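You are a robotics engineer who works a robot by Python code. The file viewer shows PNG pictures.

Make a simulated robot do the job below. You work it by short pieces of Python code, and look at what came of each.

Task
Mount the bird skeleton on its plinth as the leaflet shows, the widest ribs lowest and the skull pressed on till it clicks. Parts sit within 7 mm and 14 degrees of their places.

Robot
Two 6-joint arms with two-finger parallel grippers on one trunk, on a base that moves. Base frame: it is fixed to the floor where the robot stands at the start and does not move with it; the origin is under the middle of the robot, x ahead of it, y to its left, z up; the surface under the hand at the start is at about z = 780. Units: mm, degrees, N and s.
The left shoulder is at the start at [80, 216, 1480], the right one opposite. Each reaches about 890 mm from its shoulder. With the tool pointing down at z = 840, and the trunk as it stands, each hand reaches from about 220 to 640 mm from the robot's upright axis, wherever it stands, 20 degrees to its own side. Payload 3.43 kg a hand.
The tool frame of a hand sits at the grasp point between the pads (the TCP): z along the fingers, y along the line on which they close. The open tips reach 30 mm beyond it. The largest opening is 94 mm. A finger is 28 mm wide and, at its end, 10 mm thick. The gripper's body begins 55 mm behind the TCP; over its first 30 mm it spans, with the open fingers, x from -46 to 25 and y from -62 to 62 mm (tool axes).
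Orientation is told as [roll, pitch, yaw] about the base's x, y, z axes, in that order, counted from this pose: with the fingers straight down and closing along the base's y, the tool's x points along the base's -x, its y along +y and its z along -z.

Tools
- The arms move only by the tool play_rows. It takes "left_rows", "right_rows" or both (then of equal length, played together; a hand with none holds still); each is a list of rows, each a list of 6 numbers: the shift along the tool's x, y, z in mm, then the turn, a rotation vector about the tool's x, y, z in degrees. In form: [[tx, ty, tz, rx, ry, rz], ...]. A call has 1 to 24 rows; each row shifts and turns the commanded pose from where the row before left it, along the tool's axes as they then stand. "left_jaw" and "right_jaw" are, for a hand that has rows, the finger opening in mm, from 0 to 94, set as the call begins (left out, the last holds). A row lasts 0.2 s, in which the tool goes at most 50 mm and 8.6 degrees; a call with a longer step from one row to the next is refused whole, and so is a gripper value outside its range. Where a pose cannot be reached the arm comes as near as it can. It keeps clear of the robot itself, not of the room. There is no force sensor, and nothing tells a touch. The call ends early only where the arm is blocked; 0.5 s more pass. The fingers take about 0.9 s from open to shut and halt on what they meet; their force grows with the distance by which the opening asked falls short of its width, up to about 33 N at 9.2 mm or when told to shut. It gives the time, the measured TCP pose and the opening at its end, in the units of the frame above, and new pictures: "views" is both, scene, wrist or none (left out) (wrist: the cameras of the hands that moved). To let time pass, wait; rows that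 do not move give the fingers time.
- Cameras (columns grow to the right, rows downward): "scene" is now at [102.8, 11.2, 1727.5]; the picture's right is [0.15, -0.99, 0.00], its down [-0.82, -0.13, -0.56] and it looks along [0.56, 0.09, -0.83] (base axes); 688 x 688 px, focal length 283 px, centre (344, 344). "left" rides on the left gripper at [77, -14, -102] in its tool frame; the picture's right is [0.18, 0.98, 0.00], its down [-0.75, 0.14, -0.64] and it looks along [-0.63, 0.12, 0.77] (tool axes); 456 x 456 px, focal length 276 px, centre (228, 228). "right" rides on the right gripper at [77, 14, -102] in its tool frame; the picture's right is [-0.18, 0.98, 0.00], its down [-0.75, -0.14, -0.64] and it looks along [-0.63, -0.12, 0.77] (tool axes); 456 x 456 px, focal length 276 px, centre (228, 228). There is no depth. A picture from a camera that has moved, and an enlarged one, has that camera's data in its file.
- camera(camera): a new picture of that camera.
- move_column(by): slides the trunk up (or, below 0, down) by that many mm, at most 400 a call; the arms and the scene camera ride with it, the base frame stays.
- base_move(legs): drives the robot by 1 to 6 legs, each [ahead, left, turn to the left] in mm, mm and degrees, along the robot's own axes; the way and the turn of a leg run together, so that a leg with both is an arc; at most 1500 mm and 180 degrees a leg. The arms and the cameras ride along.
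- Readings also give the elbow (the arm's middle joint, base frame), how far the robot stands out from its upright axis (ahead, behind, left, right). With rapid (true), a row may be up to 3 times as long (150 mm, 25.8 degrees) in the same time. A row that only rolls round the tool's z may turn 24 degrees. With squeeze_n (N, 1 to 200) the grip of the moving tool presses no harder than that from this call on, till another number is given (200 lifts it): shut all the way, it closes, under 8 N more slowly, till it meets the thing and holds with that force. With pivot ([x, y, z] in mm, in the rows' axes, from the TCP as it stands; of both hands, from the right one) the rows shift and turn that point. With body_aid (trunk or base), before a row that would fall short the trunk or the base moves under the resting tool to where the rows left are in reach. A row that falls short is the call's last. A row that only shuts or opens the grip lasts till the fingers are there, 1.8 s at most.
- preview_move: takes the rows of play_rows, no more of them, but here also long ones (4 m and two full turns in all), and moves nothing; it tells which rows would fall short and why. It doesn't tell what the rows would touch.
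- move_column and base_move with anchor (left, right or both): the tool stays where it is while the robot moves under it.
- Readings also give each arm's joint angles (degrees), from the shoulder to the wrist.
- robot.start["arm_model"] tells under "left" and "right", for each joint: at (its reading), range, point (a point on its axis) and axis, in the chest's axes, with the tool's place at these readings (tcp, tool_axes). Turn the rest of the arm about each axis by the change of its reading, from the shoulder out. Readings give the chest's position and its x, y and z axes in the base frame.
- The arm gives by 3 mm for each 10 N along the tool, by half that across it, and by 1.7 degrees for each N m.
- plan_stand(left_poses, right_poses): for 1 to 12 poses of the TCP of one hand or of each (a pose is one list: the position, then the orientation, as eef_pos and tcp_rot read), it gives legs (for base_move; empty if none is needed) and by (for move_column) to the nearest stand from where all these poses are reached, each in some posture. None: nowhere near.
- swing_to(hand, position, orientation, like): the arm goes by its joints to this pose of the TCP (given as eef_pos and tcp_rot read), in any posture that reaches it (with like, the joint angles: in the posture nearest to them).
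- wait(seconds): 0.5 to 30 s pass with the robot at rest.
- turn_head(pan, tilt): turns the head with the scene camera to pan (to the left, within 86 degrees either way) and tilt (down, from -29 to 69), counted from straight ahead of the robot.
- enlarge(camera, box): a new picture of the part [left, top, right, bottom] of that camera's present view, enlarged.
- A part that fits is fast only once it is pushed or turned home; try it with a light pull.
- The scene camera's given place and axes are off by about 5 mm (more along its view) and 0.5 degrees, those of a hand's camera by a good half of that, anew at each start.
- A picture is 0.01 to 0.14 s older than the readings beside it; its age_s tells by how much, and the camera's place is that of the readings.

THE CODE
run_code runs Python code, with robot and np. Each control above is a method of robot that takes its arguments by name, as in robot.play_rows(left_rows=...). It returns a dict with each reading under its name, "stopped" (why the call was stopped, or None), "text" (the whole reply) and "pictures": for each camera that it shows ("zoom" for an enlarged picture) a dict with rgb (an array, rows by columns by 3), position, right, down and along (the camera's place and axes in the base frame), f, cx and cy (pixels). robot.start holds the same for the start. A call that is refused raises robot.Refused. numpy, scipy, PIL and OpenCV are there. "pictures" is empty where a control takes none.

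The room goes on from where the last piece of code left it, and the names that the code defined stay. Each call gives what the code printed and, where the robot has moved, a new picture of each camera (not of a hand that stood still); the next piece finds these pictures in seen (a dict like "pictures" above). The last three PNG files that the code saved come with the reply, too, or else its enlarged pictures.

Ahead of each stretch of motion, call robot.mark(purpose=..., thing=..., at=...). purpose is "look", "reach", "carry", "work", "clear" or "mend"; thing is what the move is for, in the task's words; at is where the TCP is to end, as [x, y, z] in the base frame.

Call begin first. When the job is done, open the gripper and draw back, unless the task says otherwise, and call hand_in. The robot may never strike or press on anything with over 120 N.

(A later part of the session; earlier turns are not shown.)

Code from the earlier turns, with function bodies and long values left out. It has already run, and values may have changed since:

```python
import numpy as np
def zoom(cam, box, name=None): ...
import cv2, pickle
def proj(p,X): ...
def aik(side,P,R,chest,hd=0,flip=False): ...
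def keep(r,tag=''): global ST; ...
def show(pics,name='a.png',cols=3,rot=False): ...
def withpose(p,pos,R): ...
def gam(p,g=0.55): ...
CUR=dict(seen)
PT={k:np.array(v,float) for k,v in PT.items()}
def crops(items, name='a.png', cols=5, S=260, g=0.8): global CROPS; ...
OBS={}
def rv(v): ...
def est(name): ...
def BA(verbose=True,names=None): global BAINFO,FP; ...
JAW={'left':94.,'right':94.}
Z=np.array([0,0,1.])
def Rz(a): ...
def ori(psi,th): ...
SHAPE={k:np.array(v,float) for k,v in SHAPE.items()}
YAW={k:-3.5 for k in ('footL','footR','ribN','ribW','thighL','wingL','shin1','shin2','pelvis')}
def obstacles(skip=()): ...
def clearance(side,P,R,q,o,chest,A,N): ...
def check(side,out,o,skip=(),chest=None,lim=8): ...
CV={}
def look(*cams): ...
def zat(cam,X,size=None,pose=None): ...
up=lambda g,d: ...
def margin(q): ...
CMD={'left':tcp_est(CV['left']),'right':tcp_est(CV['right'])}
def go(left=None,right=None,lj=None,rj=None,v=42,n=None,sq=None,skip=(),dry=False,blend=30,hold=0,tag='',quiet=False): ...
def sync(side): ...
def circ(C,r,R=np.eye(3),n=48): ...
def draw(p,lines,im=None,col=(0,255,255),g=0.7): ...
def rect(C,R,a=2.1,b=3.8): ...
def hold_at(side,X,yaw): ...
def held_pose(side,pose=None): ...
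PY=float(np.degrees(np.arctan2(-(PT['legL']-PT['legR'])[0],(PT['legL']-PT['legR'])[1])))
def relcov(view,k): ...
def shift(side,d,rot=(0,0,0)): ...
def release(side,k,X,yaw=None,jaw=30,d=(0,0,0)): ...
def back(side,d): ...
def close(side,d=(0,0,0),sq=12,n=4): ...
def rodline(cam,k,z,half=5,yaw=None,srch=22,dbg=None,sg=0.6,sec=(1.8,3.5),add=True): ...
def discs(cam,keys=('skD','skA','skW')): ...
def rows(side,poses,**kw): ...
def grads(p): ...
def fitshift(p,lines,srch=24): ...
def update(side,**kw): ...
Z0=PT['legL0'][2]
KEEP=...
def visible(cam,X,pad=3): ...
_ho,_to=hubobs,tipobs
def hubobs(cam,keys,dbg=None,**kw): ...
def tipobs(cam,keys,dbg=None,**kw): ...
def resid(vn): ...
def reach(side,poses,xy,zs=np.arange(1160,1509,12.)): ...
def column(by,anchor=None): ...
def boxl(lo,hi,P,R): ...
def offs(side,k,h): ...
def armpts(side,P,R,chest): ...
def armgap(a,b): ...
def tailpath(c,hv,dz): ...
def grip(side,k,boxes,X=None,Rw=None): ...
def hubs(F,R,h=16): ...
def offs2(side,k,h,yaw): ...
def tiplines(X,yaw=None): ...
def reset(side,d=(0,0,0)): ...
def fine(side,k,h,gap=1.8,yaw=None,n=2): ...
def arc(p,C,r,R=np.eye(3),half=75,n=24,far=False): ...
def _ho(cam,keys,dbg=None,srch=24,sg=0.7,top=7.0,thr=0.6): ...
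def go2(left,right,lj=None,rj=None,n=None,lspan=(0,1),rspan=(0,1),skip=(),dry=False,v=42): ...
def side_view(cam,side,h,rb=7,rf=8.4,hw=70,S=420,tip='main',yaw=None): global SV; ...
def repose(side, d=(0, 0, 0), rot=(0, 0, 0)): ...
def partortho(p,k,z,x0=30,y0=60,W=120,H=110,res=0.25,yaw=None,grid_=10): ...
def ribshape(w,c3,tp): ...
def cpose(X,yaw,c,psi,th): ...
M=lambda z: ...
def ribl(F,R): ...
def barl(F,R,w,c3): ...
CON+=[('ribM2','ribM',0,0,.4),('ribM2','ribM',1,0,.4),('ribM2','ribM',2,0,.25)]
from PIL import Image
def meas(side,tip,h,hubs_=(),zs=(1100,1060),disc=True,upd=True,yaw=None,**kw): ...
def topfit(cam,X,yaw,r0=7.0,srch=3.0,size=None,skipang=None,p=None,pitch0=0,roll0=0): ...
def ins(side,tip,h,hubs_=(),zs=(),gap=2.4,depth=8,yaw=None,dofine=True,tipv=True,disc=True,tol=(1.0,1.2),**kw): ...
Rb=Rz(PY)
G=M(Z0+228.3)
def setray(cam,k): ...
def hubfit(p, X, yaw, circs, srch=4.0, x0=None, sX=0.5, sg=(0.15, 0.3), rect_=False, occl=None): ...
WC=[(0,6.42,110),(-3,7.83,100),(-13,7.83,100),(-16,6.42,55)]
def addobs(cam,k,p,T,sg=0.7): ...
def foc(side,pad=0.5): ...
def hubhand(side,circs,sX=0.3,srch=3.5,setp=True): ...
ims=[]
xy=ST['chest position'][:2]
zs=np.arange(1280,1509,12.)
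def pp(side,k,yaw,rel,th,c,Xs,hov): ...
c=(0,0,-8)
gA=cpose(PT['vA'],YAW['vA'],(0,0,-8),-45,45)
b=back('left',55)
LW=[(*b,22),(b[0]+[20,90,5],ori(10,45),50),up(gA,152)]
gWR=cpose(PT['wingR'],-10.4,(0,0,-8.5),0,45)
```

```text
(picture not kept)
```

```python
look('scene'); dbg=[]; discs('scene'); PT['wpR2']=PT['wpR'].copy(); PT['kp2']=PT['kp'].copy()
CON.extend([('wpR2','wpR',0,0,1.5),('wpR2','wpR',1,0,.5),('wpR2','wpR',2,0,1.5),('kp2','kp',0,0,.7),('kp2','kp',1,0,1.5),('kp2','kp',2,0,2)])
_to('scene',['main','wpR2','kp2'],dbg,srch=14); hubobs('scene',['vC','vD','jaw','keel']); BA(False)
print(resid(CV['scene']),PT['wpR2']-PT['wpR'],PT['kp2']-PT['kp'])
KEEP['sk_s1']=(CV['scene'],zat('scene',[700,-190,815])); KEEP['jaw_s1']=(CV['scene'],zat('scene',[790,-160,795]))
robot.mark(purpose='reach',thing='wing',at=gWR[0].round(1).tolist())
column(-104)
look('scene','right','left'); discs('scene'); _to('scene',['main','wpR2','kp2'],dbg,srch=14); hubobs('scene',['vC','vD','jaw'])
hubobs('left',['vA','vB'],dbg)
p=zat('right',PT['wingR']-Z*6); (T,Rr),o=hubfit(p,PT['wingR'],-10.4,WC,srch=7,x0=[0,0,0,2,2.5],sg=(.03,.06),occl=foc('right'))
show([o,gam(CUR['right'],.7),gam(CUR['left'],.7)],'a.png',rot=True); crops(dbg,'b.png',S=200)
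```

```text
discs ['skD', 'skA', 'skW']
rms [0.83, 0.91, 0.44, 0.47, 0.72, 0.42] bad []
{'skD': [0.1, -0.1], 'skA': [-0.1, -0.1], 'skW': [-0.1, 0.1], 'main': [-0.0, 0.1], 'wpR2': [0.0, 0.2], 'kp2': [-0.1, 0.0], 'vC': [-0.2, -0.1], 'vD': [0.0, 0.1], 'jaw': [0.4, -0.1], 'keel': [-0.0, -0.1]} [1.94 0.04 1.08] [ 0.08 -1.36  0.42]
left read-cmd [ 1.73 -0.83  1.75] [-0.01  0.12 -0.33]
right read-cmd [-1.28 -0.75  0.53] [-0.03  0.07 -0.04]
t 228.8 chest [127.5, 180.9, 1340.9] 
discs ['skD', 'skA', 'skW']
hubfit shift [-0.44  0.22  0.19] roll,pitch [1.93 2.47] sd [0.09 0.23] circles [(0, np.float64(6.43)), (np.float64(-3.0), np.float64(7.83)), (np.float64(-13.0), np.float64(7.83)), (np.float64(-16.04), np.float64(6.42))]
at 229 s; pictures: scene, right, left, a.png, b.png
```

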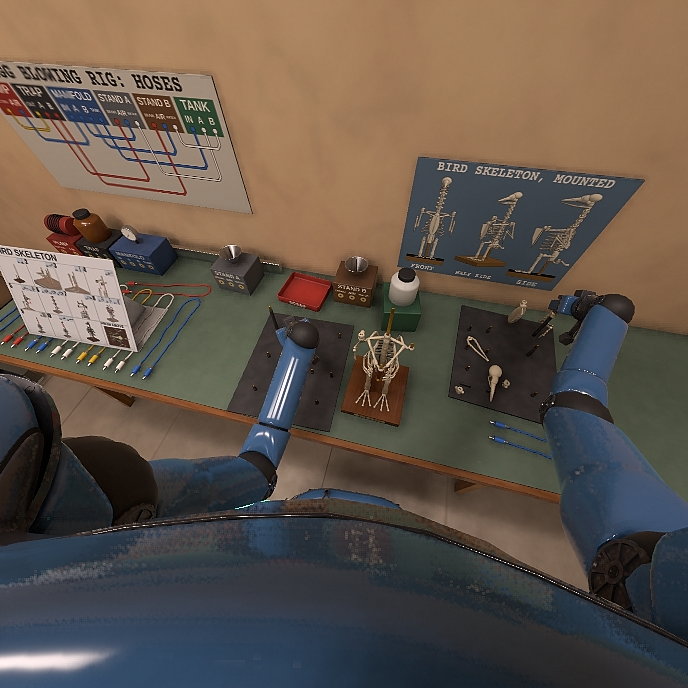

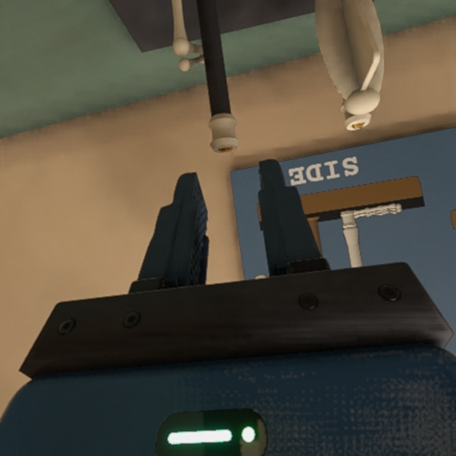

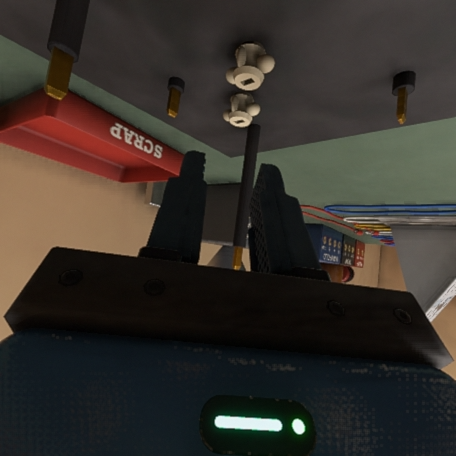

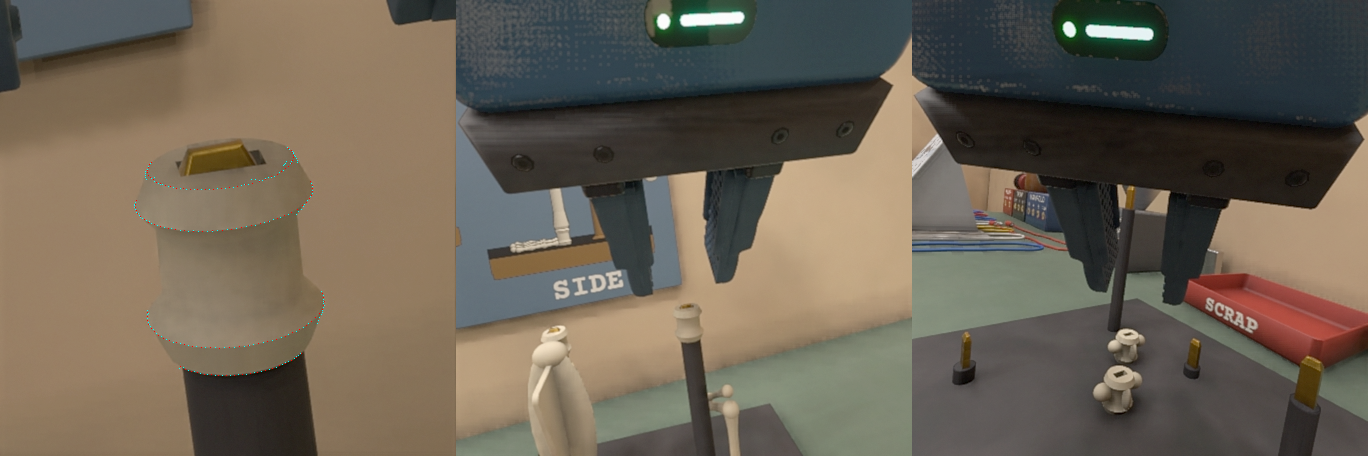

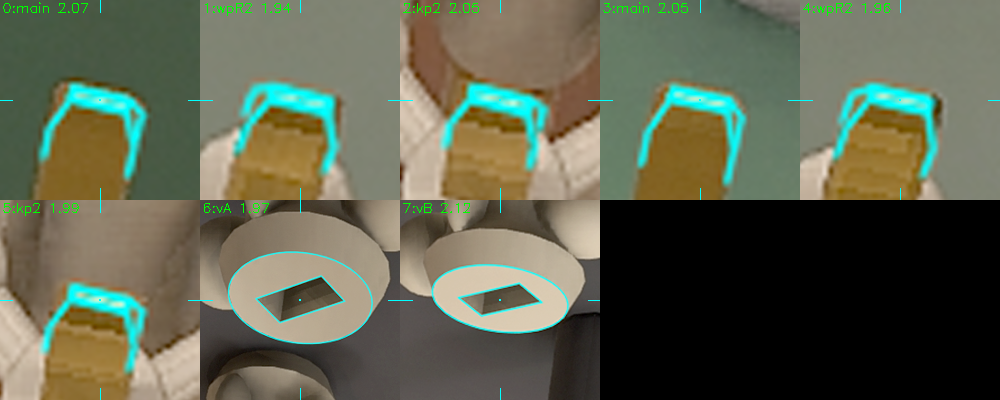

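```python
addobs('right','wingR',p,T); dbg=[]; hubobs('right',['keel'],dbg,top=6.42)
BA(False); sync('left'); sync('right'); print(resid(CV['right']),resid(CV['scene']))
for k in ('wpR2','kp2'): print(k,Rb.T@(PT[k]-G),BAINFO['sd'][BAINFO['o_p']+3*BAINFO['pi'][k]:][:3])
KEEP['keel_r1']=(CV['right'],withpose(zoom('right',[290,0,430,140]),*est(CV['right'])))
KEEP['sk_s2']=(CV['scene'],zat('scene',[700,-190,815])); KEEP['jaw_s2']=(CV['scene'],zat('scene',[790,-160,795]))
gWR=cpose(PT['wingR'],-10.4,(0,0,-8.8),0,45)
go(right=[gWR],n=4)
look('right'); p=zat('right',PT['wingR']-Z*6); (T,Rr),o=hubfit(p,PT['wingR'],-10.4,WC,srch=7,x0=[0,0,0,2,2.5],sg=(.03,.06),occl=foc('right')); addobs('right','wingR',p,T); hubobs('right',['keel'],dbg,top=6.42)
BA(False); sync('right'); P,R=CMD['right']; cr=Rz(-10.4).T@(P+R@[13.5,0,29.7]-PT['wingR']); print('corner',cr)
KEEP['keel_r2']=(CV['right'],withpose(zoom('right',[290,30,430,170]),*est(CV['right'])))
show([o,gam(KEEP['keel_r1'][1],.7),gam(KEEP['keel_r2'][1],.7)],'a.png',rot=True); crops(dbg,'b.png',S=200)
```

```text
rms [0.83, 0.91, 0.44, 0.48, 0.72, 0.42] bad []
sync left [ 1.93 -0.73  1.97] [ 0.08  0.11 -0.21]
sync right [-0.5  -0.26  0.49] [-0.08  0.04 -0.04]
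{'wingR': [0.1, 0.4], 'keel': [0.1, -0.5]} {'skD': [0.1, 0.2], 'skA': [0.1, 0.0], 'skW': [-0.0, 0.1], 'main': [0.1, -0.2], 'wpR2': [-0.0, 0.2], 'kp2': [0.1, -0.2], 'vC': [-0.3, -0.1], 'vD': [-0.2, -0.1], 'jaw': [0.2, -0.0]}
wpR2 [-12.06 -60.09   4.31] [0.81 0.29 1.23]
kp2 [-81.07  -1.8   -3.71] [0.68 0.26 1.3 ]
right joint margin 17.8  {}
right t 230.0 read-cmd [-2.02  1.13 -1.77] [ 0.14 -0.03 -0.16] open 31.5 chest z 1340.9
hubfit shift [ 1.11 -0.04  0.55] roll,pitch [ 0.9  -2.36] sd [0.16 0.44] circles [(0, np.float64(6.42)), (np.float64(-2.98), np.float64(7.81)), (np.float64(-13.07), np.float64(7.81)), (np.float64(-15.89), np.float64(6.41))]
rms [0.86, 0.95, 0.51, 0.5, 0.72, 0.42] bad [(('r104', 'keel'), [-0.2, -2.7]), (('r105', 'wingR'), [-0.1, -5.0]), (('r105', 'keel'), [-0.0, 5.6])]
sync right [-0.15  0.02 -2.81] [ 0.48 -0.32 -0.29]
corner [  0.31   0.13 -11.78]
at 230 s; pictures: scene, right, a.png, b.png
```

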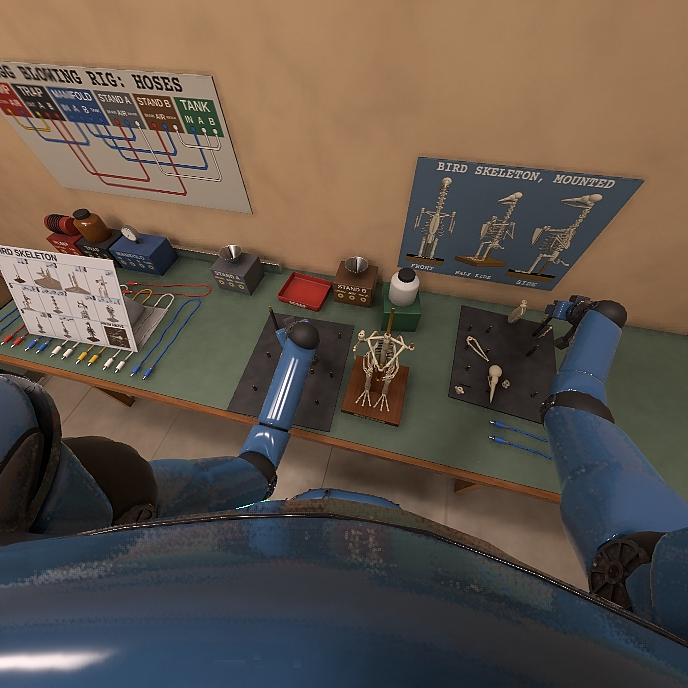

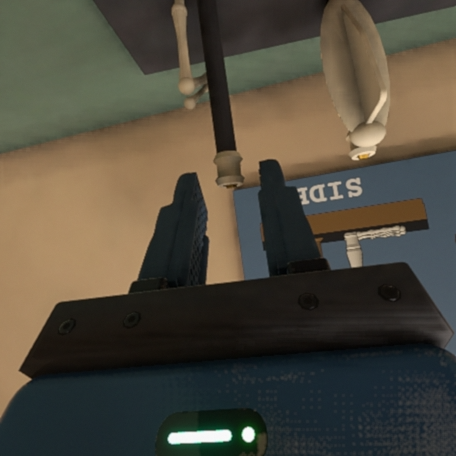

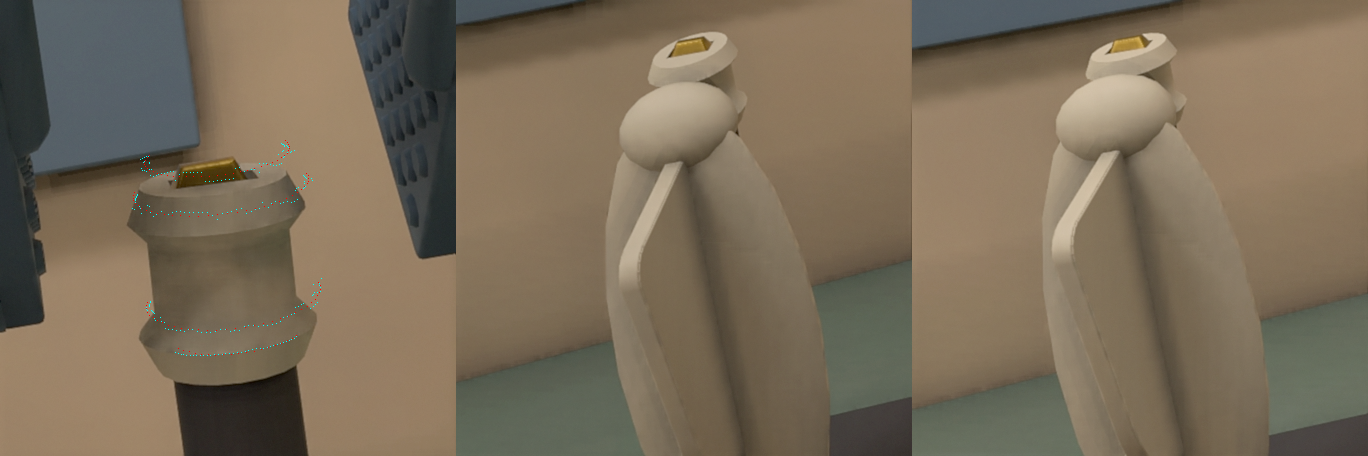

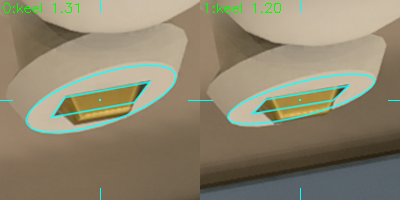

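```python
def hubfit2(cam,X,yaw,circs,tilt=(0,0),big=45,p=None,**kw):
    p=p or zat(cam,X+Z*circs[-1][0]*.4); Rr=Rz(yaw)@rv([tilt[0],tilt[1],0]); d=Rr.T@(p['position']-X); a0=np.arctan2(d[1],d[0]); L=[]
    for c in circs:
        a=a0+np.radians(np.arange(-c[2],c[2]+1,4.)); L.append(X+np.c_[c[1]*np.cos(a),c[1]*np.sin(a),0*a+c[0]]@Rr.T)
    s,sc=fitshift(p,L,big); ray=(X-p['position'])/np.linalg.norm(X-p['position']); e1=np.cross(ray,Z); e1/=np.linalg.norm(e1); e2=np.cross(e1,ray); u=proj(p,X)
    ab=np.linalg.solve(np.c_[proj(p,X+e1)-u,proj(p,X+e2)-u],s); X1=X+ab[0]*e1+ab[1]*e2; print('coarse',ab.round(2),round(sc,2))
    (T,Rr),o=hubfit(p,X1,yaw,circs,x0=[0,0,0,*tilt],**dict(dict(srch=3,sg=(.03,.06),occl=None if cam=='scene' else foc(cam),sX=.25),**kw)); return T,Rr,o,p
OBS.pop((CV['right'],'wingR')); BA(False)
T,Rr,o,p=hubfit2('right',PT['wingR'],-10.4,WC,(2,2.5)); addobs('right','wingR',p,T)
BA(False); sync('right'); P,R=CMD['right']; cr=Rz(-10.4).T@(P+R@[13.5,0,29.7]-PT['wingR']); print('corner',cr,resid(CV['right']))
show([o],'a.png',rot=True)
```

```text
rms [0.83, 0.91, 0.44, 0.48, 0.72, 0.42] bad []
coarse [-0.17 -0.29] 1.21
hubfit shift [-0.43  0.02  0.08] roll,pitch [2.   2.68] sd [0.08 0.2 ] circles [(0, np.float64(6.46)), (np.float64(-3.02), np.float64(7.83)), (np.float64(-13.03), np.float64(7.84)), (np.float64(-16.09), np.float64(6.43))]
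rms [0.83, 0.91, 0.44, 0.47, 0.72, 0.42] bad []
sync right [-0.95 -0.18  1.76] [-0.38  0.22  0.15]
corner [-0.95 -0.44 -9.73] {'keel': [-0.1, -0.1], 'wingR': [-0.1, 0.4]}
at 230 s; pictures: a.png
```

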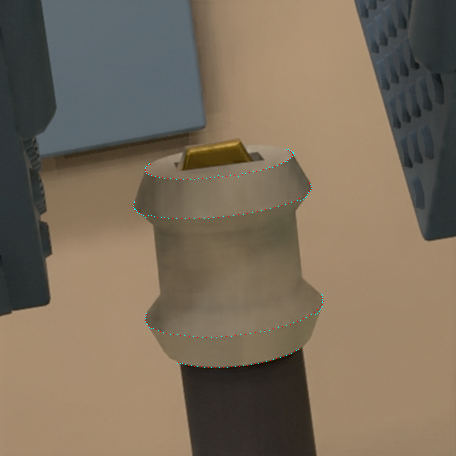

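```python
close('right',d=Rz(-10.4)@[0.8,0.4,0.8],sq=24,n=4)
look('right','scene'); PT['wingR2']=PT['wingR'].copy(); CON.extend([('wingR2','wingR',0,0,0.3),('wingR2','wingR',1,0,0.3),('wingR2','wingR',2,0,0.15)]); YAW['wingR2']=-10.4
hubobs('right',['keel'],top=6.42); BA(False)
T,Rr,o,p=hubfit2('right',PT['wingR'],-10.4,WC,(1,2.5)); addobs('right','wingR2',p,T); BA(False); sync('right')
T,Rr,o,p=hubfit2('right',PT['wingR2'],-10.4,WC,(1,2.5),big=8,sX=.15); print(T-PT['wingR'])
grip('right','wingR',[[190,130,270,210],[130,10,240,120]],X=T,Rw=Rr)
hv=hold_at('right',PT['wpR2']+Z*(16+6),PY+1); P0,R0c=CMD['right']
path=[(P0+[0,-0.5,24],R0c,8),(P0+[-2,-6,130],R0c,18),(*hold_at('right',PT['wpR2']+Rb@[4,-70,34],PY+1),35),(*hold_at('right',PT['wpR2']+Rb@[0,-4,29],PY+1),6),hv]
go(right=path,skip=('post_wingR',),dry=True)
show([o,draw(p,[rect(T,Rr)])],'a.png',rot=True)
```

```text
closed 231.2 13.6
rms [0.83, 0.91, 0.44, 0.47, 0.72, 0.42] bad []
coarse [-0.31 -0.22] 1.1
hubfit shift [-0.19  0.04  0.05] roll,pitch [1.14 2.77] sd [0.1  0.29] circles [(0, np.float64(6.42)), (np.float64(-2.98), np.float64(7.83)), (np.float64(-13.02), np.float64(7.84)), (np.float64(-16.06), np.float64(6.42))]
rms [0.83, 0.91, 0.44, 0.47, 0.72, 0.42] bad []
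sync right [-0.23  0.31 -0.5 ] [0.06 0.   0.49]
coarse [-0.03 -0.06] 1.08
hubfit shift [-0.07  0.02  0.03] roll,pitch [1.13 2.89] sd [0.1  0.28] circles [(0, np.float64(6.42)), (np.float64(-2.98), np.float64(7.83)), (np.float64(-13.02), np.float64(7.84)), (np.float64(-16.07), np.float64(6.43))]
[-0.1   0.23 -0.09]
in hand [ 6.68 -0.12 23.33] 
right joint margin 1.5 (array([ -19.,    2.,    0.,  146.,  -19., -102.,   12.]), 0.87) {'held': (3.4, 'girdle', 0.99)}
rows 21 {'right': (668, array([25.9, 31.6, 30.3,  0.2,  0.3,  0.3]))} every row is in reach
at 231 s; pictures: scene, right, a.png
```

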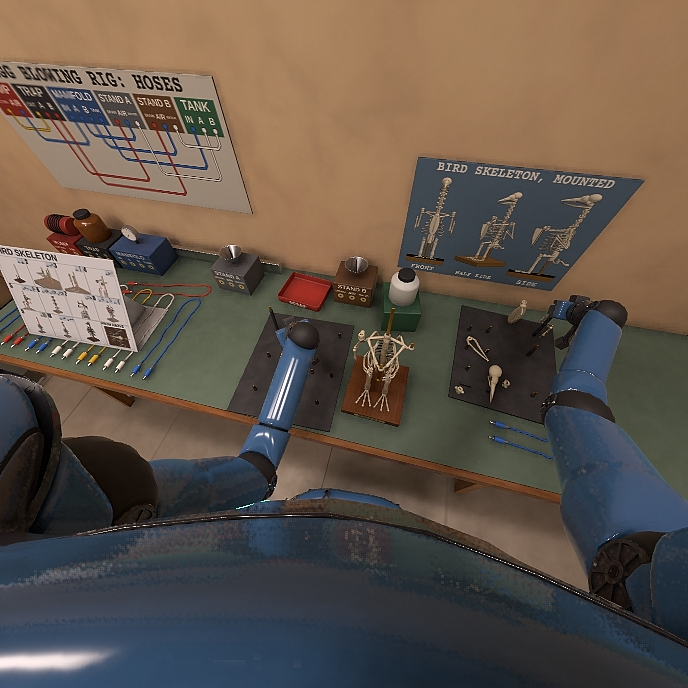

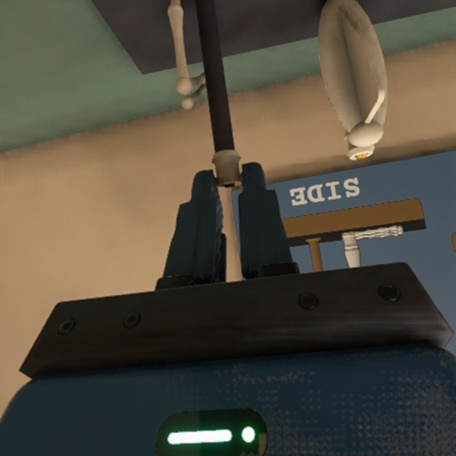

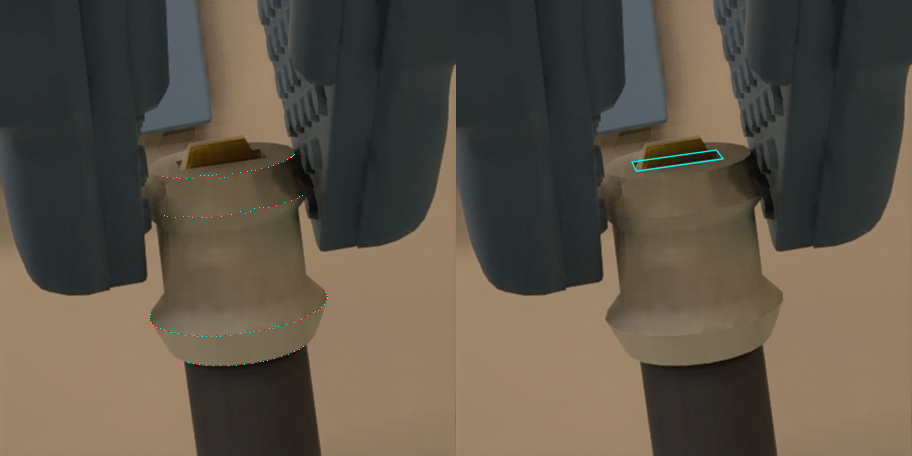

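```python
ch=np.array(ST['chest position']); print(margin(aik('right',*hv,ch)),aik('right',*hv,ch))
path=[(P0+[0,-0.5,24],R0c,8),(P0+[-2,-6,130],R0c,18),(*hold_at('right',PT['wpR2']+Rb@[42,-60,31],PY+1),30),(*hold_at('right',PT['wpR2']+Rb@[1,-4,28],PY+1),6),hv]
go(right=path,skip=('post_wingR',),dry=True)
Image.fromarray(np.zeros((8,8,3),np.uint8)).save('a.png')
```

```text
7.15618606555492 [ -31.65    4.22    0.    139.84  -28.04 -101.56   20.5 ]
right joint margin 6.4  {'held': (3.4, 'girdle', 0.99)}
rows 21 {'right': (656, array([25.4, 32.5, 29.4,  0.2,  0.3,  0.3]))} every row is in reach
at 231 s; pictures: scene, a.png
```

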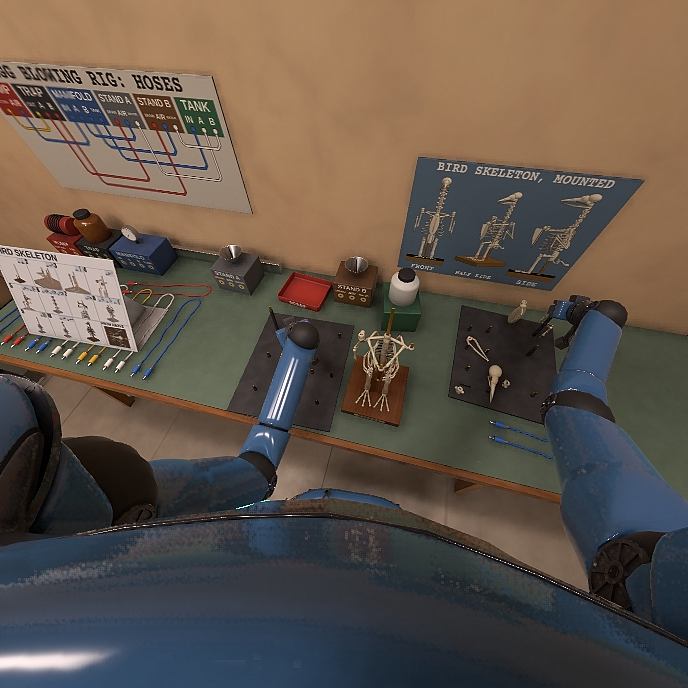

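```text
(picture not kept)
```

```python
robot.mark(purpose='carry',thing='wing',at=hold_at('right',PT['wpR2']-Z*2,PY)[0].round(1).tolist())
go(right=path,skip=('post_wingR',),n=22)
look('right','scene'); dbg=[]; discs('right'); _to('right',['wpR2'],dbg,srch=50); rodline('right','main',1045,dbg=dbg,half=4); rodline('right','main',1075,dbg=dbg,half=4); hubobs('right',['jaw'],dbg); hubobs('right',['keel'],dbg,top=6.42)
BA(False); sync('right'); ims=update('right',st=(.5,.5,.5),sr=(2,2,1)); _,o=hubhand('right',WC)
print(offs2('right','wpR2',16,PY+1),relcov(CV['right'],'wpR2'),resid(CV['right'])); 
for k in ('wpR2','kp2'): print(k,Rb.T@(PT[k]-G))
crops(dbg,'b.png',S=220); show(ims+[o],'c.png',rot=True); side_view('right','right',16,rb=6.42,rf=7.83,tip='wpR2',hw=110)
```

```text
right joint margin 6.4  {'held': (3.4, 'girdle', 0.99)}
right t 235.9 read-cmd [4.4  2.02 0.16] [-0.21  0.36 -0.45] open 13.6 chest z 1340.9
discs ['skD']
rms [0.83, 0.91, 0.44, 0.46, 0.73, 0.42] bad []
sync right [3.8  1.59 1.04] [-0.18  0.27 -0.47]
in-hand change [-0.11  0.01  0.08 -0.08 -0.09  0.22] sd [0.11 0.03 0.04 0.04 0.08 0.08] n 1202 of 1587
hubfit shift [-0.11 -0.    0.01] roll,pitch [-0.22 -0.09] sd [0.1  0.28] circles [(0, np.float64(6.42)), (np.float64(-2.99), np.float64(7.83)), (np.float64(-13.0), np.float64(7.84)), (np.float64(-16.02), np.float64(6.42))]
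hub in hand moved [-0.11  0.01  0.04] [ 0.06 -0.25 -0.  ]
(array([3.99, 1.48, 5.94]), array([-0.29,  0.17, -0.25])) [0.48 0.12 0.2 ] {'skD': [0.5, 0.3], 'wpR2': [-0.1, -0.0], 'main@r107_1045': [-0.1, 0.0], 'main@r107_1075': [-0.0, 0.0], 'jaw': [-0.5, -0.1], 'keel': [-0.0, 0.4]}
wpR2 [-12.69 -59.83   5.41]
kp2 [-81.09  -1.74  -3.56]
B px [214.9 252.5] tip px [155.6  101.47] per mm xyz [[2.6, 6.5], [21.4, -3.2], [2.5, 21.3]] ray [ 0.95 -0.08 -0.31] [ 0. -0.]
at 236 s; pictures: scene, right, b.png, c.png, a.png
```

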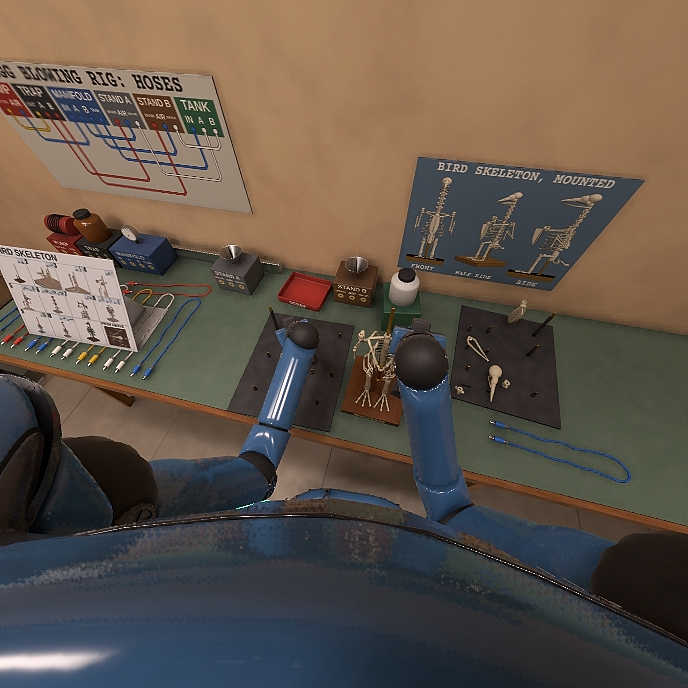

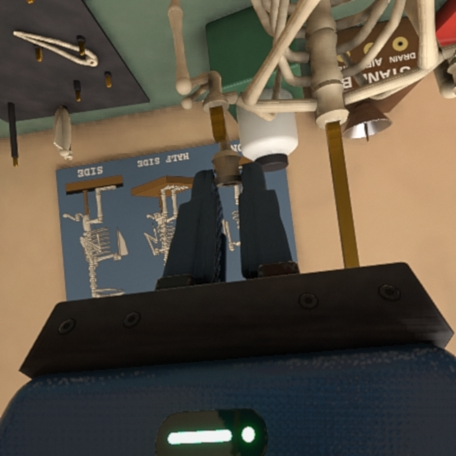

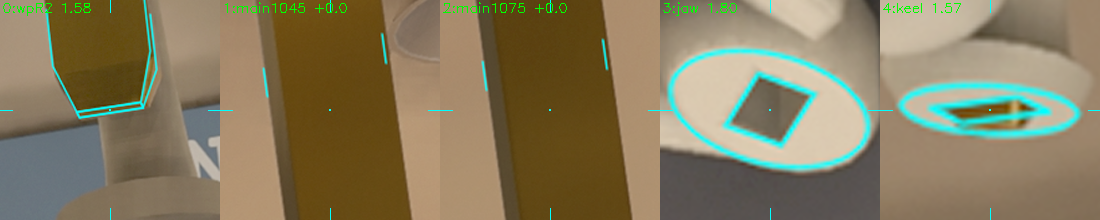

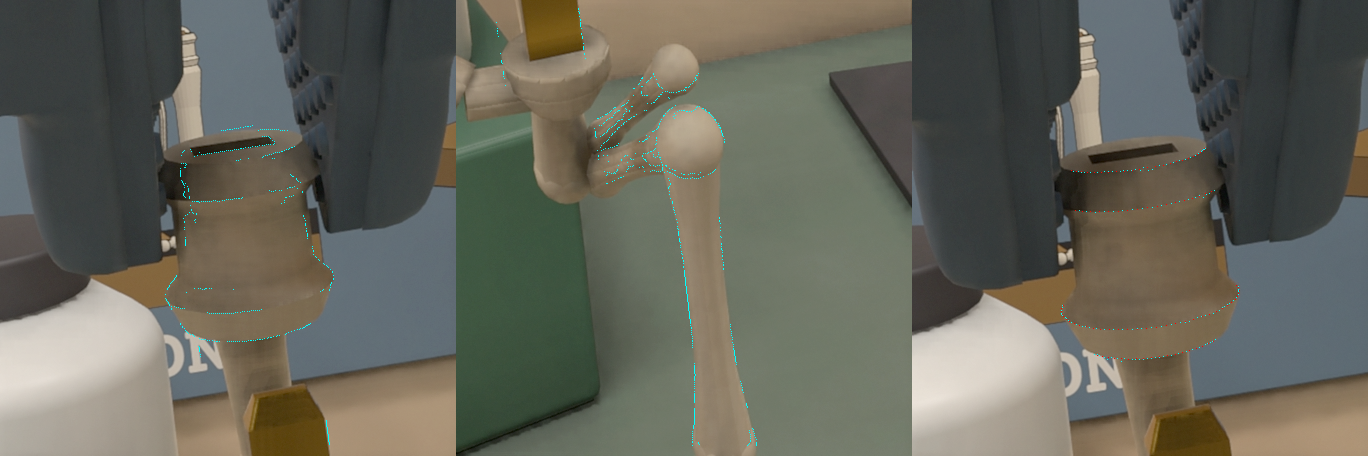

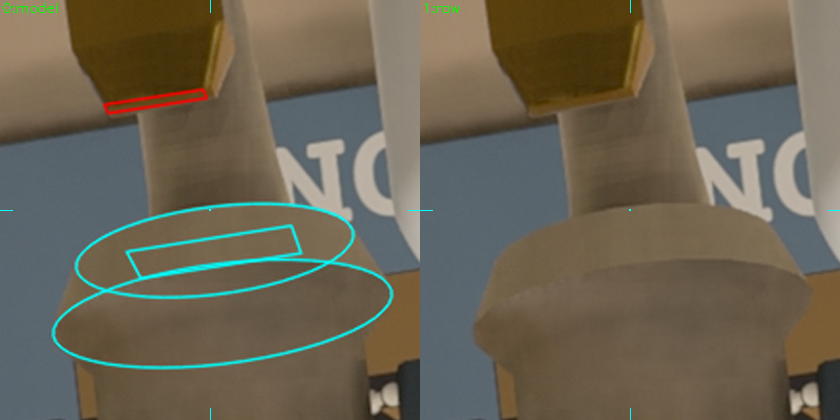

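```python
fine('right','wpR2',16,gap=3.0,yaw=PY+1.5)
look('right'); dbg=[]; discs('right'); _to('right',['wpR2'],dbg,srch=30); rodline('right','main',1045,dbg=dbg,half=4); rodline('right','main',1075,dbg=dbg,half=4); hubobs('right',['jaw'],dbg); hubobs('right',['keel'],dbg,top=6.42)
BA(False); sync('right'); e,tl=offs2('right','wpR2',16,PY); print(e,tl,relcov(CV['right'],'wpR2'))
crops(dbg,'b.png',S=220); side_view('right','right',16,rb=6.42,rf=7.83,tip='wpR2',hw=110)
if abs(e[0])<1.3 and abs(e[1])<1.3:
    rows('right',[shift('right',[-e[0],-e[1]-0.1,-z]) for z in (e[2]*.4,e[2],e[2]+2.5,e[2]+5)])
    look('right'); discs('right'); rodline('right','main',1045,half=4); hubobs('right',['jaw']); BA(False); sync('right'); ims=update('right',st=(.5,.5,.5),sr=(2,2,1)); print(offs2('right','wpR2',16,PY))
    X,Rp=held_pose('right'); B=X-Rp[:,2]*16; p=zat('right',B-Z*7)
    show([ims[0]]+[draw(p,[circ(B,6.42),circ(B-Z*gp,7),rect(B-Z*gp,Rb,1.7,3.4)],g=.6) for gp in (12,13.5)],'c.png',rot=True)
```

```text
right t 236.6 read-cmd [-1.43  0.21 -0.6 ] [-0.07 -0.24  0.37] open 13.6  
discs []
rms [0.83, 0.91, 0.44, 0.47, 0.73, 0.42] bad []
sync right [-0.42  0.2  -0.25] [-0.12 -0.29  0.31]
[-0.22  0.23  2.8 ] [-0.09 -0.3   1.81] [0.46 0.1  0.17]
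B px [215.09 252.6 ] tip px [203.51 195.34] per mm xyz [[2.1, 6.4], [21.5, -3.1], [2.5, 21.3]] ray [ 0.95 -0.06 -0.3 ] [-0.  0.]
right t 237.7 read-cmd [ 0.21 -0.83 -0.55] [-0.01  0.16  0.18] open 13.6  
discs []
rms [0.83, 0.91, 0.43, 0.47, 0.73, 0.42] bad []
sync right [ 0.17 -0.39 -0.57] [-0.07  0.15  0.07]
in-hand change [ 0.04  0.    0.04 -0.14 -0.05  0.03] sd [0.11 0.03 0.04 0.04 0.07 0.12] n 1143 of 1587
(array([ 0.27, -0.52, -5.67]), array([-0.24, -0.13,  1.7 ]))
at 238 s; pictures: scene, right, b.png, a.png, c.png
```

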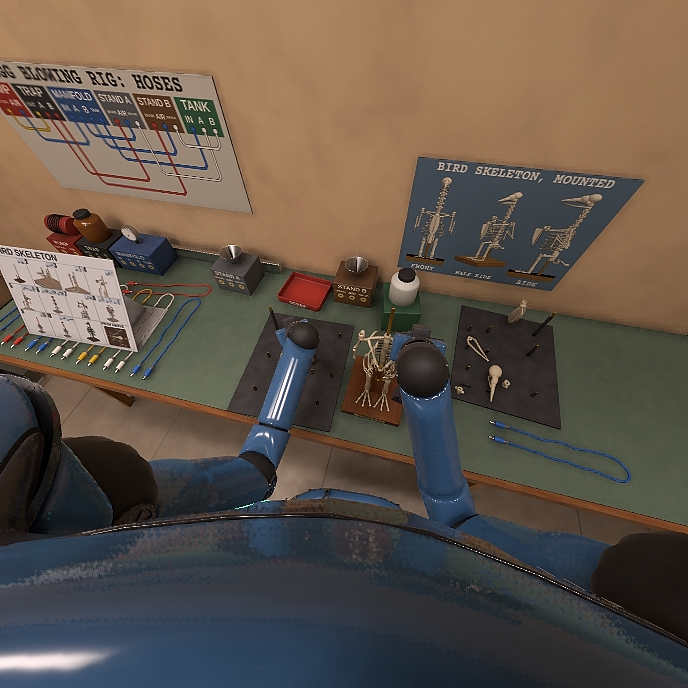

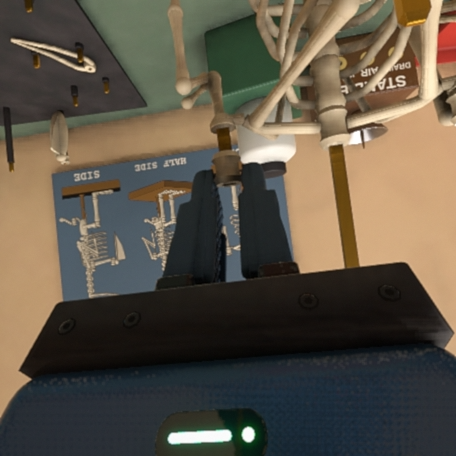

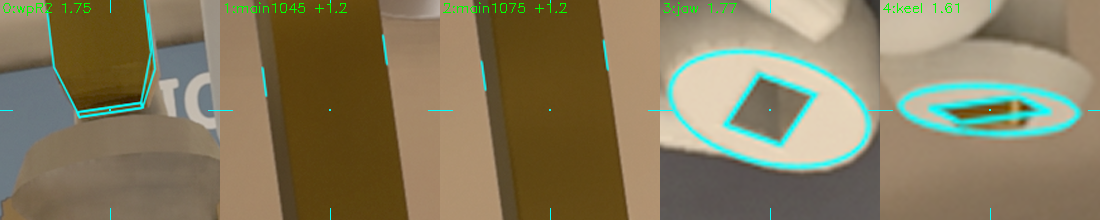

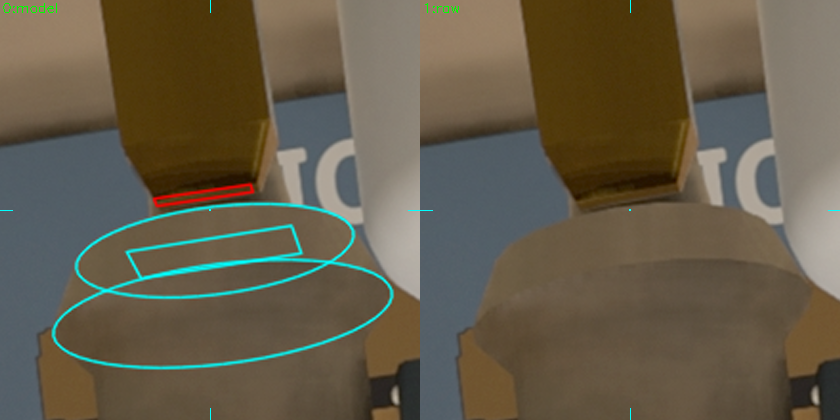

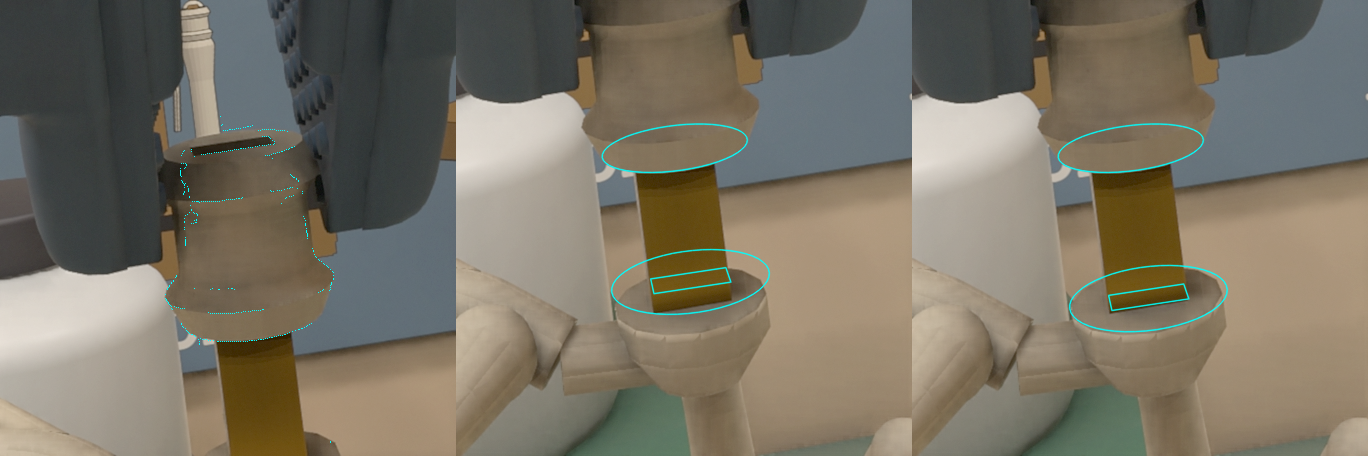

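```python
rows('right',[shift('right',[-0.1,0.1,-z]) for z in (4,9,12.4,13.5)])
look('right'); discs('right'); rodline('right','main',1050,half=4); hubobs('right',['jaw']); BA(False); sync('right'); ims=update('right',st=(.5,.5,.5),sr=(2,2,1)); print(offs2('right','wpR2',16,PY))
show([gam(zoom('right',[180,110,280,210]),.6)],'a.png',rot=True)
```

```text
right t 238.8 read-cmd [-0.77  0.05  0.72] [0.06 0.01 0.11] open 13.6  
discs []
rms [0.83, 0.91, 0.43, 0.48, 0.74, 0.42] bad []
sync right [-0.19 -0.14  0.76] [ 0.08 -0.13  0.03]
in-hand change [ 0.17  0.01 -0.02 -0.12  0.11  0.2 ] sd [0.12 0.03 0.04 0.04 0.08 0.13] n 1146 of 1587
(array([  0.16,  -0.51, -18.42]), array([-0.13, -0.09,  1.9 ]))
at 239 s; pictures: scene, right, a.png
```

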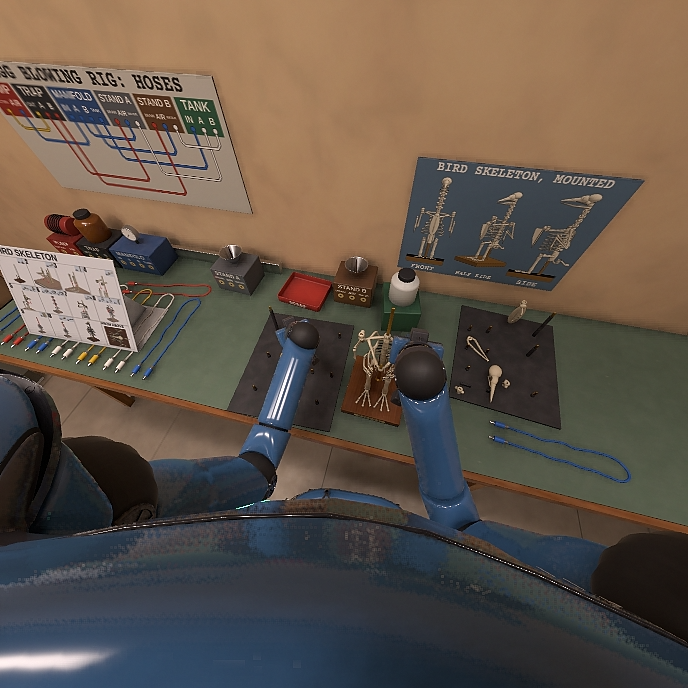

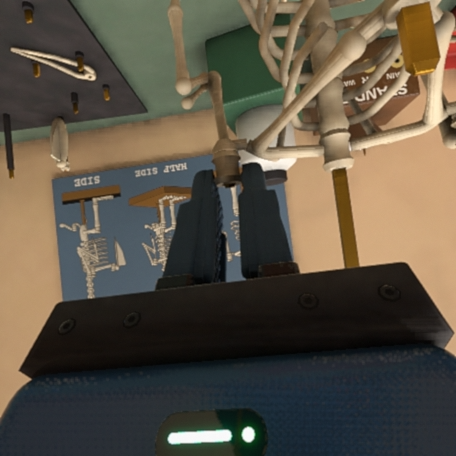

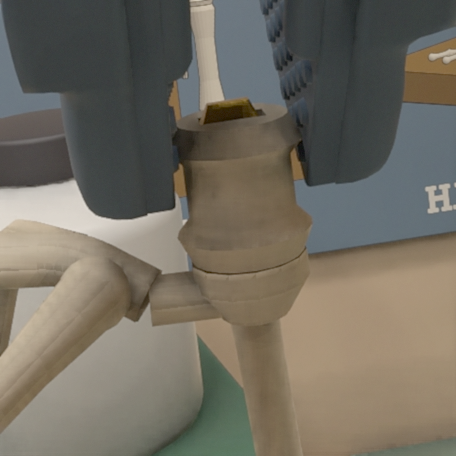

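```python
release('right','wingR',PT['wpR2']-Z*2.5,jaw=28)
look('right','scene'); dbg=[]; rodline('right','main',1050,half=4,dbg=dbg); rodline('right','main',1075,half=4,dbg=dbg); hubobs('right',['jaw'],dbg); hubobs('right',['keel'],dbg,top=6.42); discs('scene')
PT['kp3']=PT['kp2'].copy(); CON.extend([('kp3','kp2',0,0,1.),('kp3','kp2',1,0,2.5),('kp3','kp2',2,0,2.5)]); BA(False)
_to('right',['kp3'],dbg,srch=90); setray('right','kp3'); _to('right',['kp3'],dbg,srch=20); BA(False); sync('right'); print(Rb.T@(PT['kp3']-G),resid(CV['right']))
crops(dbg,'b.png',S=200)
vn,p=KEEP['keel_r2']; p=withpose(p,*est(vn)); Rk=Rz(-10.4)
def onplane(p,uv,O,nrm):
    d=p['along']+p['right']*(uv[0]-p['cx'])/p['f']+p['down']*(uv[1]-p['cy'])/p['f']; t=(O-p['position'])@nrm/(d@nrm); return p['position']+d*t
for nm,uv in dict(top=(219,45),knob=(203,116),bladetop=(201,153),bladefront=(151,247),bladelow=(213,450)).items():
    print(nm,(Rk.T@(onplane(p,(456-uv[0],456-uv[1]),PT['keel'],Rk[:,1])-PT['keel'])).round(1))
T,Rr,o,pp_=hubfit2('right',PT['keel'],-10.4,WC[:2],(0,-2.5),p=KEEP['keel_r1'][1] if False else None,big=6) if False else (None,)*4
print(np.round(SHAPE['keel'],0).tolist())
show([gam(zat('scene',PT['keel']-Z*40),.8)[194:494,194:494].repeat(2,0).repeat(2,1),gam(zoom('right',[10,100,110,200]),.7)[::-1,::-1]],'a.png')
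```

```text
released 239.5 27.7
discs ['skD', 'skA', 'skW']
rms [0.82, 0.91, 0.43, 0.48, 0.74, 0.41] bad []
rms [0.82, 0.91, 0.43, 0.48, 0.74, 0.41] bad []
sync right [ 0.18 -0.11 -0.48] [ 0.03  0.02 -0.05]
[-80.96  -2.18  -5.01] {'main@r111_1050': [-0.1, 0.0], 'main@r111_1075': [0.0, -0.0], 'jaw': [0.1, 0.1], 'keel': [-0.1, -0.1], 'kp3': [0.0, 0.0]}
top [ 0.8 -0.   0.1]
knob [-11.7   0.   -8.6]
bladetop [-15.2  -0.  -13.9]
bladefront [-37.5   0.  -18. ]
bladelow [-30.9  -0.  -57. ]
[[0.0, 0.0, -3.0, 7.0], [0.0, 0.0, -8.0, 7.0], [-13.0, 0.0, -3.0, 6.0], [-13.0, 0.0, -8.0, 6.0], [-13.0, 0.0, -13.0, 6.0], [-13.0, 0.0, -18.0, 6.0], [-13.0, 0.0, -23.0, 6.0], [-13.0, 0.0, -28.0, 6.0], [-13.0, 0.0, -33.0, 6.0], [-13.0, 0.0, -38.0, 6.0], [-13.0, 0.0, -43.0, 6.0], [-13.0, 0.0, -48.0, 6.0], [-13.0, 0.0, -53.0, 6.0], [-13.0, 0.0, -58.0, 6.0], [-13.0, 0.0, -63.0, 6.0], [-13.0, 0.0, -68.0, 6.0], [-13.0, 0.0, -73.0, 6.0], [-13.0, 0.0, -78.0, 6.0], [-13.0, 0.0, -83.0, 6.0], [-13.0, 0.0, -88.0, 6.0], [-13.0, 0.0, -93.0, 6.0], [-13.0, 12.0, -25.0, 5.0], [-13.0, 12.0, -30.0, 5.0], [-13.0, 12.0, -35.0, 5.0], [-13.0, 12.0, -40.0, 5.0], [-13.0, 12.0, -45.0, 5.0], [-13.0, 12.0, -50.0, 5.0], [-13.0, 12.0, -55.0, 5.0], [-13.0, 12.0, -60.0, 5.0], [-13.0, 12.0, -65.0, 5.0], [-13.0, 12.0, -70.0, 5.0], [-13.0, -12.0, -25.0, 5.0], [-13.0, -12.0, -30.0, 5.0], [-13.0, -12.0, -35.0, 5.0], [-13.0, -12.0, -40.0, 5.0], [-13.0, -12.0, -45.0, 5.0], [-13.0, -12.0, -50.0, 5.0], [-13.0, -12.0, -55.0, 5.0], [-13.0, -12.0, -60.0, 5.0], [-13.0, -12.0, -65.0, 5.0], [-13.0, -12.0, -70.0, 5.0], [-33.0, 0.0, -15.0, 6.0], [-33.0, 0.0, -20.0, 6.0], [-33.0, 0.0, -25.0, 6.0], [-33.0, 0.0, -30.0, 6.0], [-33.0, 0.0, -35.0, 6.0], [-33.0, 0.0, -40.0, 6.0], [-33.0, 0.0, -45.0, 6.0], [-33.0, 0.0, -50.0, 6.0]]
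at 240 s; pictures: scene, right, b.png, a.png
```

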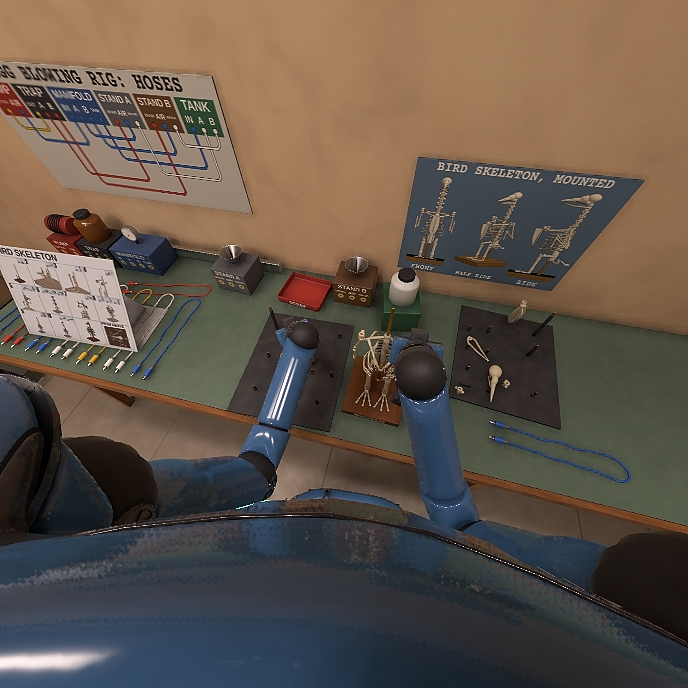

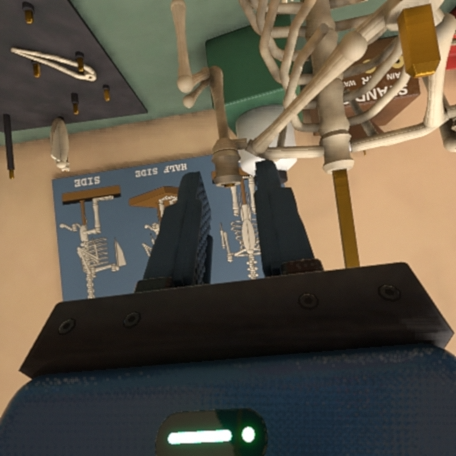

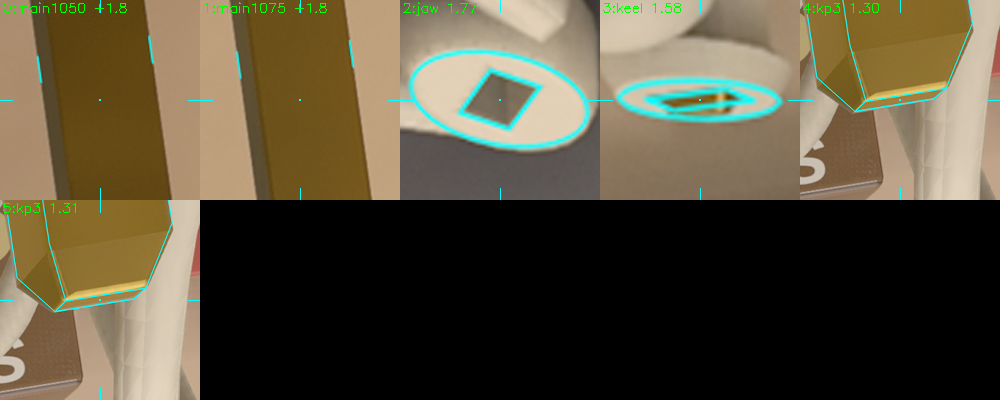

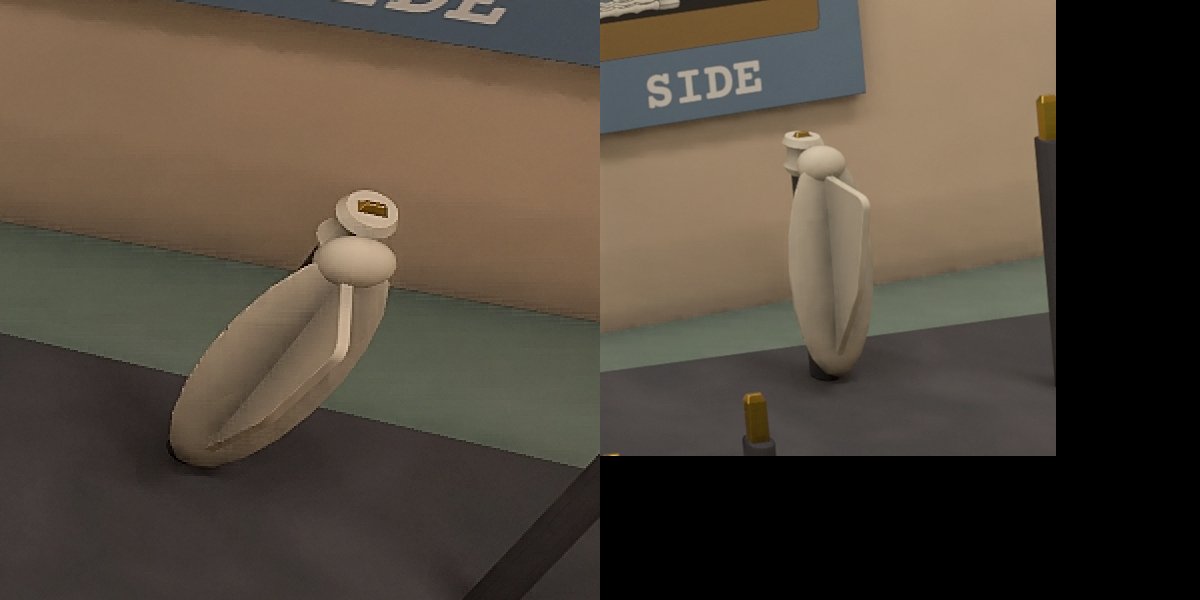

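```python
ch=np.array(ST['chest position'])
for rel,th in [(8,45),(10,45),(12,45),(15,45),(12,43),(15,47),(20,47)]:
    c=(0.8,0,-8); g=cpose(PT['keel'],-10.4,c,rel,th); s=cpose(PT['kp3']-Z*3,PY+1.5,c,rel,th); s2=cpose(PT['kp3']+Z*28+Rb@[-12,0,0],PY+1.5,c,rel,th)
    print(rel,th,'pick',[round(margin(aik('right',*g,[ch[0],ch[1],z])),1) for z in (1341,1321)],'place',[[round(margin(aik('right',*q,[ch[0],ch[1],z])),1) for q in (s,s2)] for z in (1420,1445)])
Image.fromarray(np.zeros((8,8,3),np.uint8)).save('a.png')
```

```text
8 45 pick [np.float64(8.5), np.float64(12.6)] place [[np.float64(5.8), np.float64(3.7)], [np.float64(5.8), np.float64(3.7)]]
10 45 pick [np.float64(7.3), np.float64(11.7)] place [[np.float64(6.7), np.float64(4.6)], [np.float64(6.7), np.float64(4.6)]]
12 45 pick [np.float64(5.9), np.float64(10.7)] place [[np.float64(7.6), np.float64(5.5)], [np.float64(7.6), np.float64(5.5)]]
15 45 pick [np.float64(2.6), np.float64(8.8)] place [[np.float64(9.2), np.float64(7.0)], [np.float64(9.2), np.float64(7.0)]]
12 43 pick [np.float64(3.3), np.float64(9.1)] place [[np.float64(8.5), np.float64(6.4)], [np.float64(8.5), np.float64(6.4)]]
15 47 pick [np.float64(5.0), np.float64(10.2)] place [[np.float64(8.4), np.float64(6.2)], [np.float64(8.4), np.float64(6.2)]]
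20 47 pick [-99, np.float64(5.9)] place [[np.float64(11.3), np.float64(7.4)], [np.float64(11.3), np.float64(9.2)]]
at 240 s; pictures: a.png
```

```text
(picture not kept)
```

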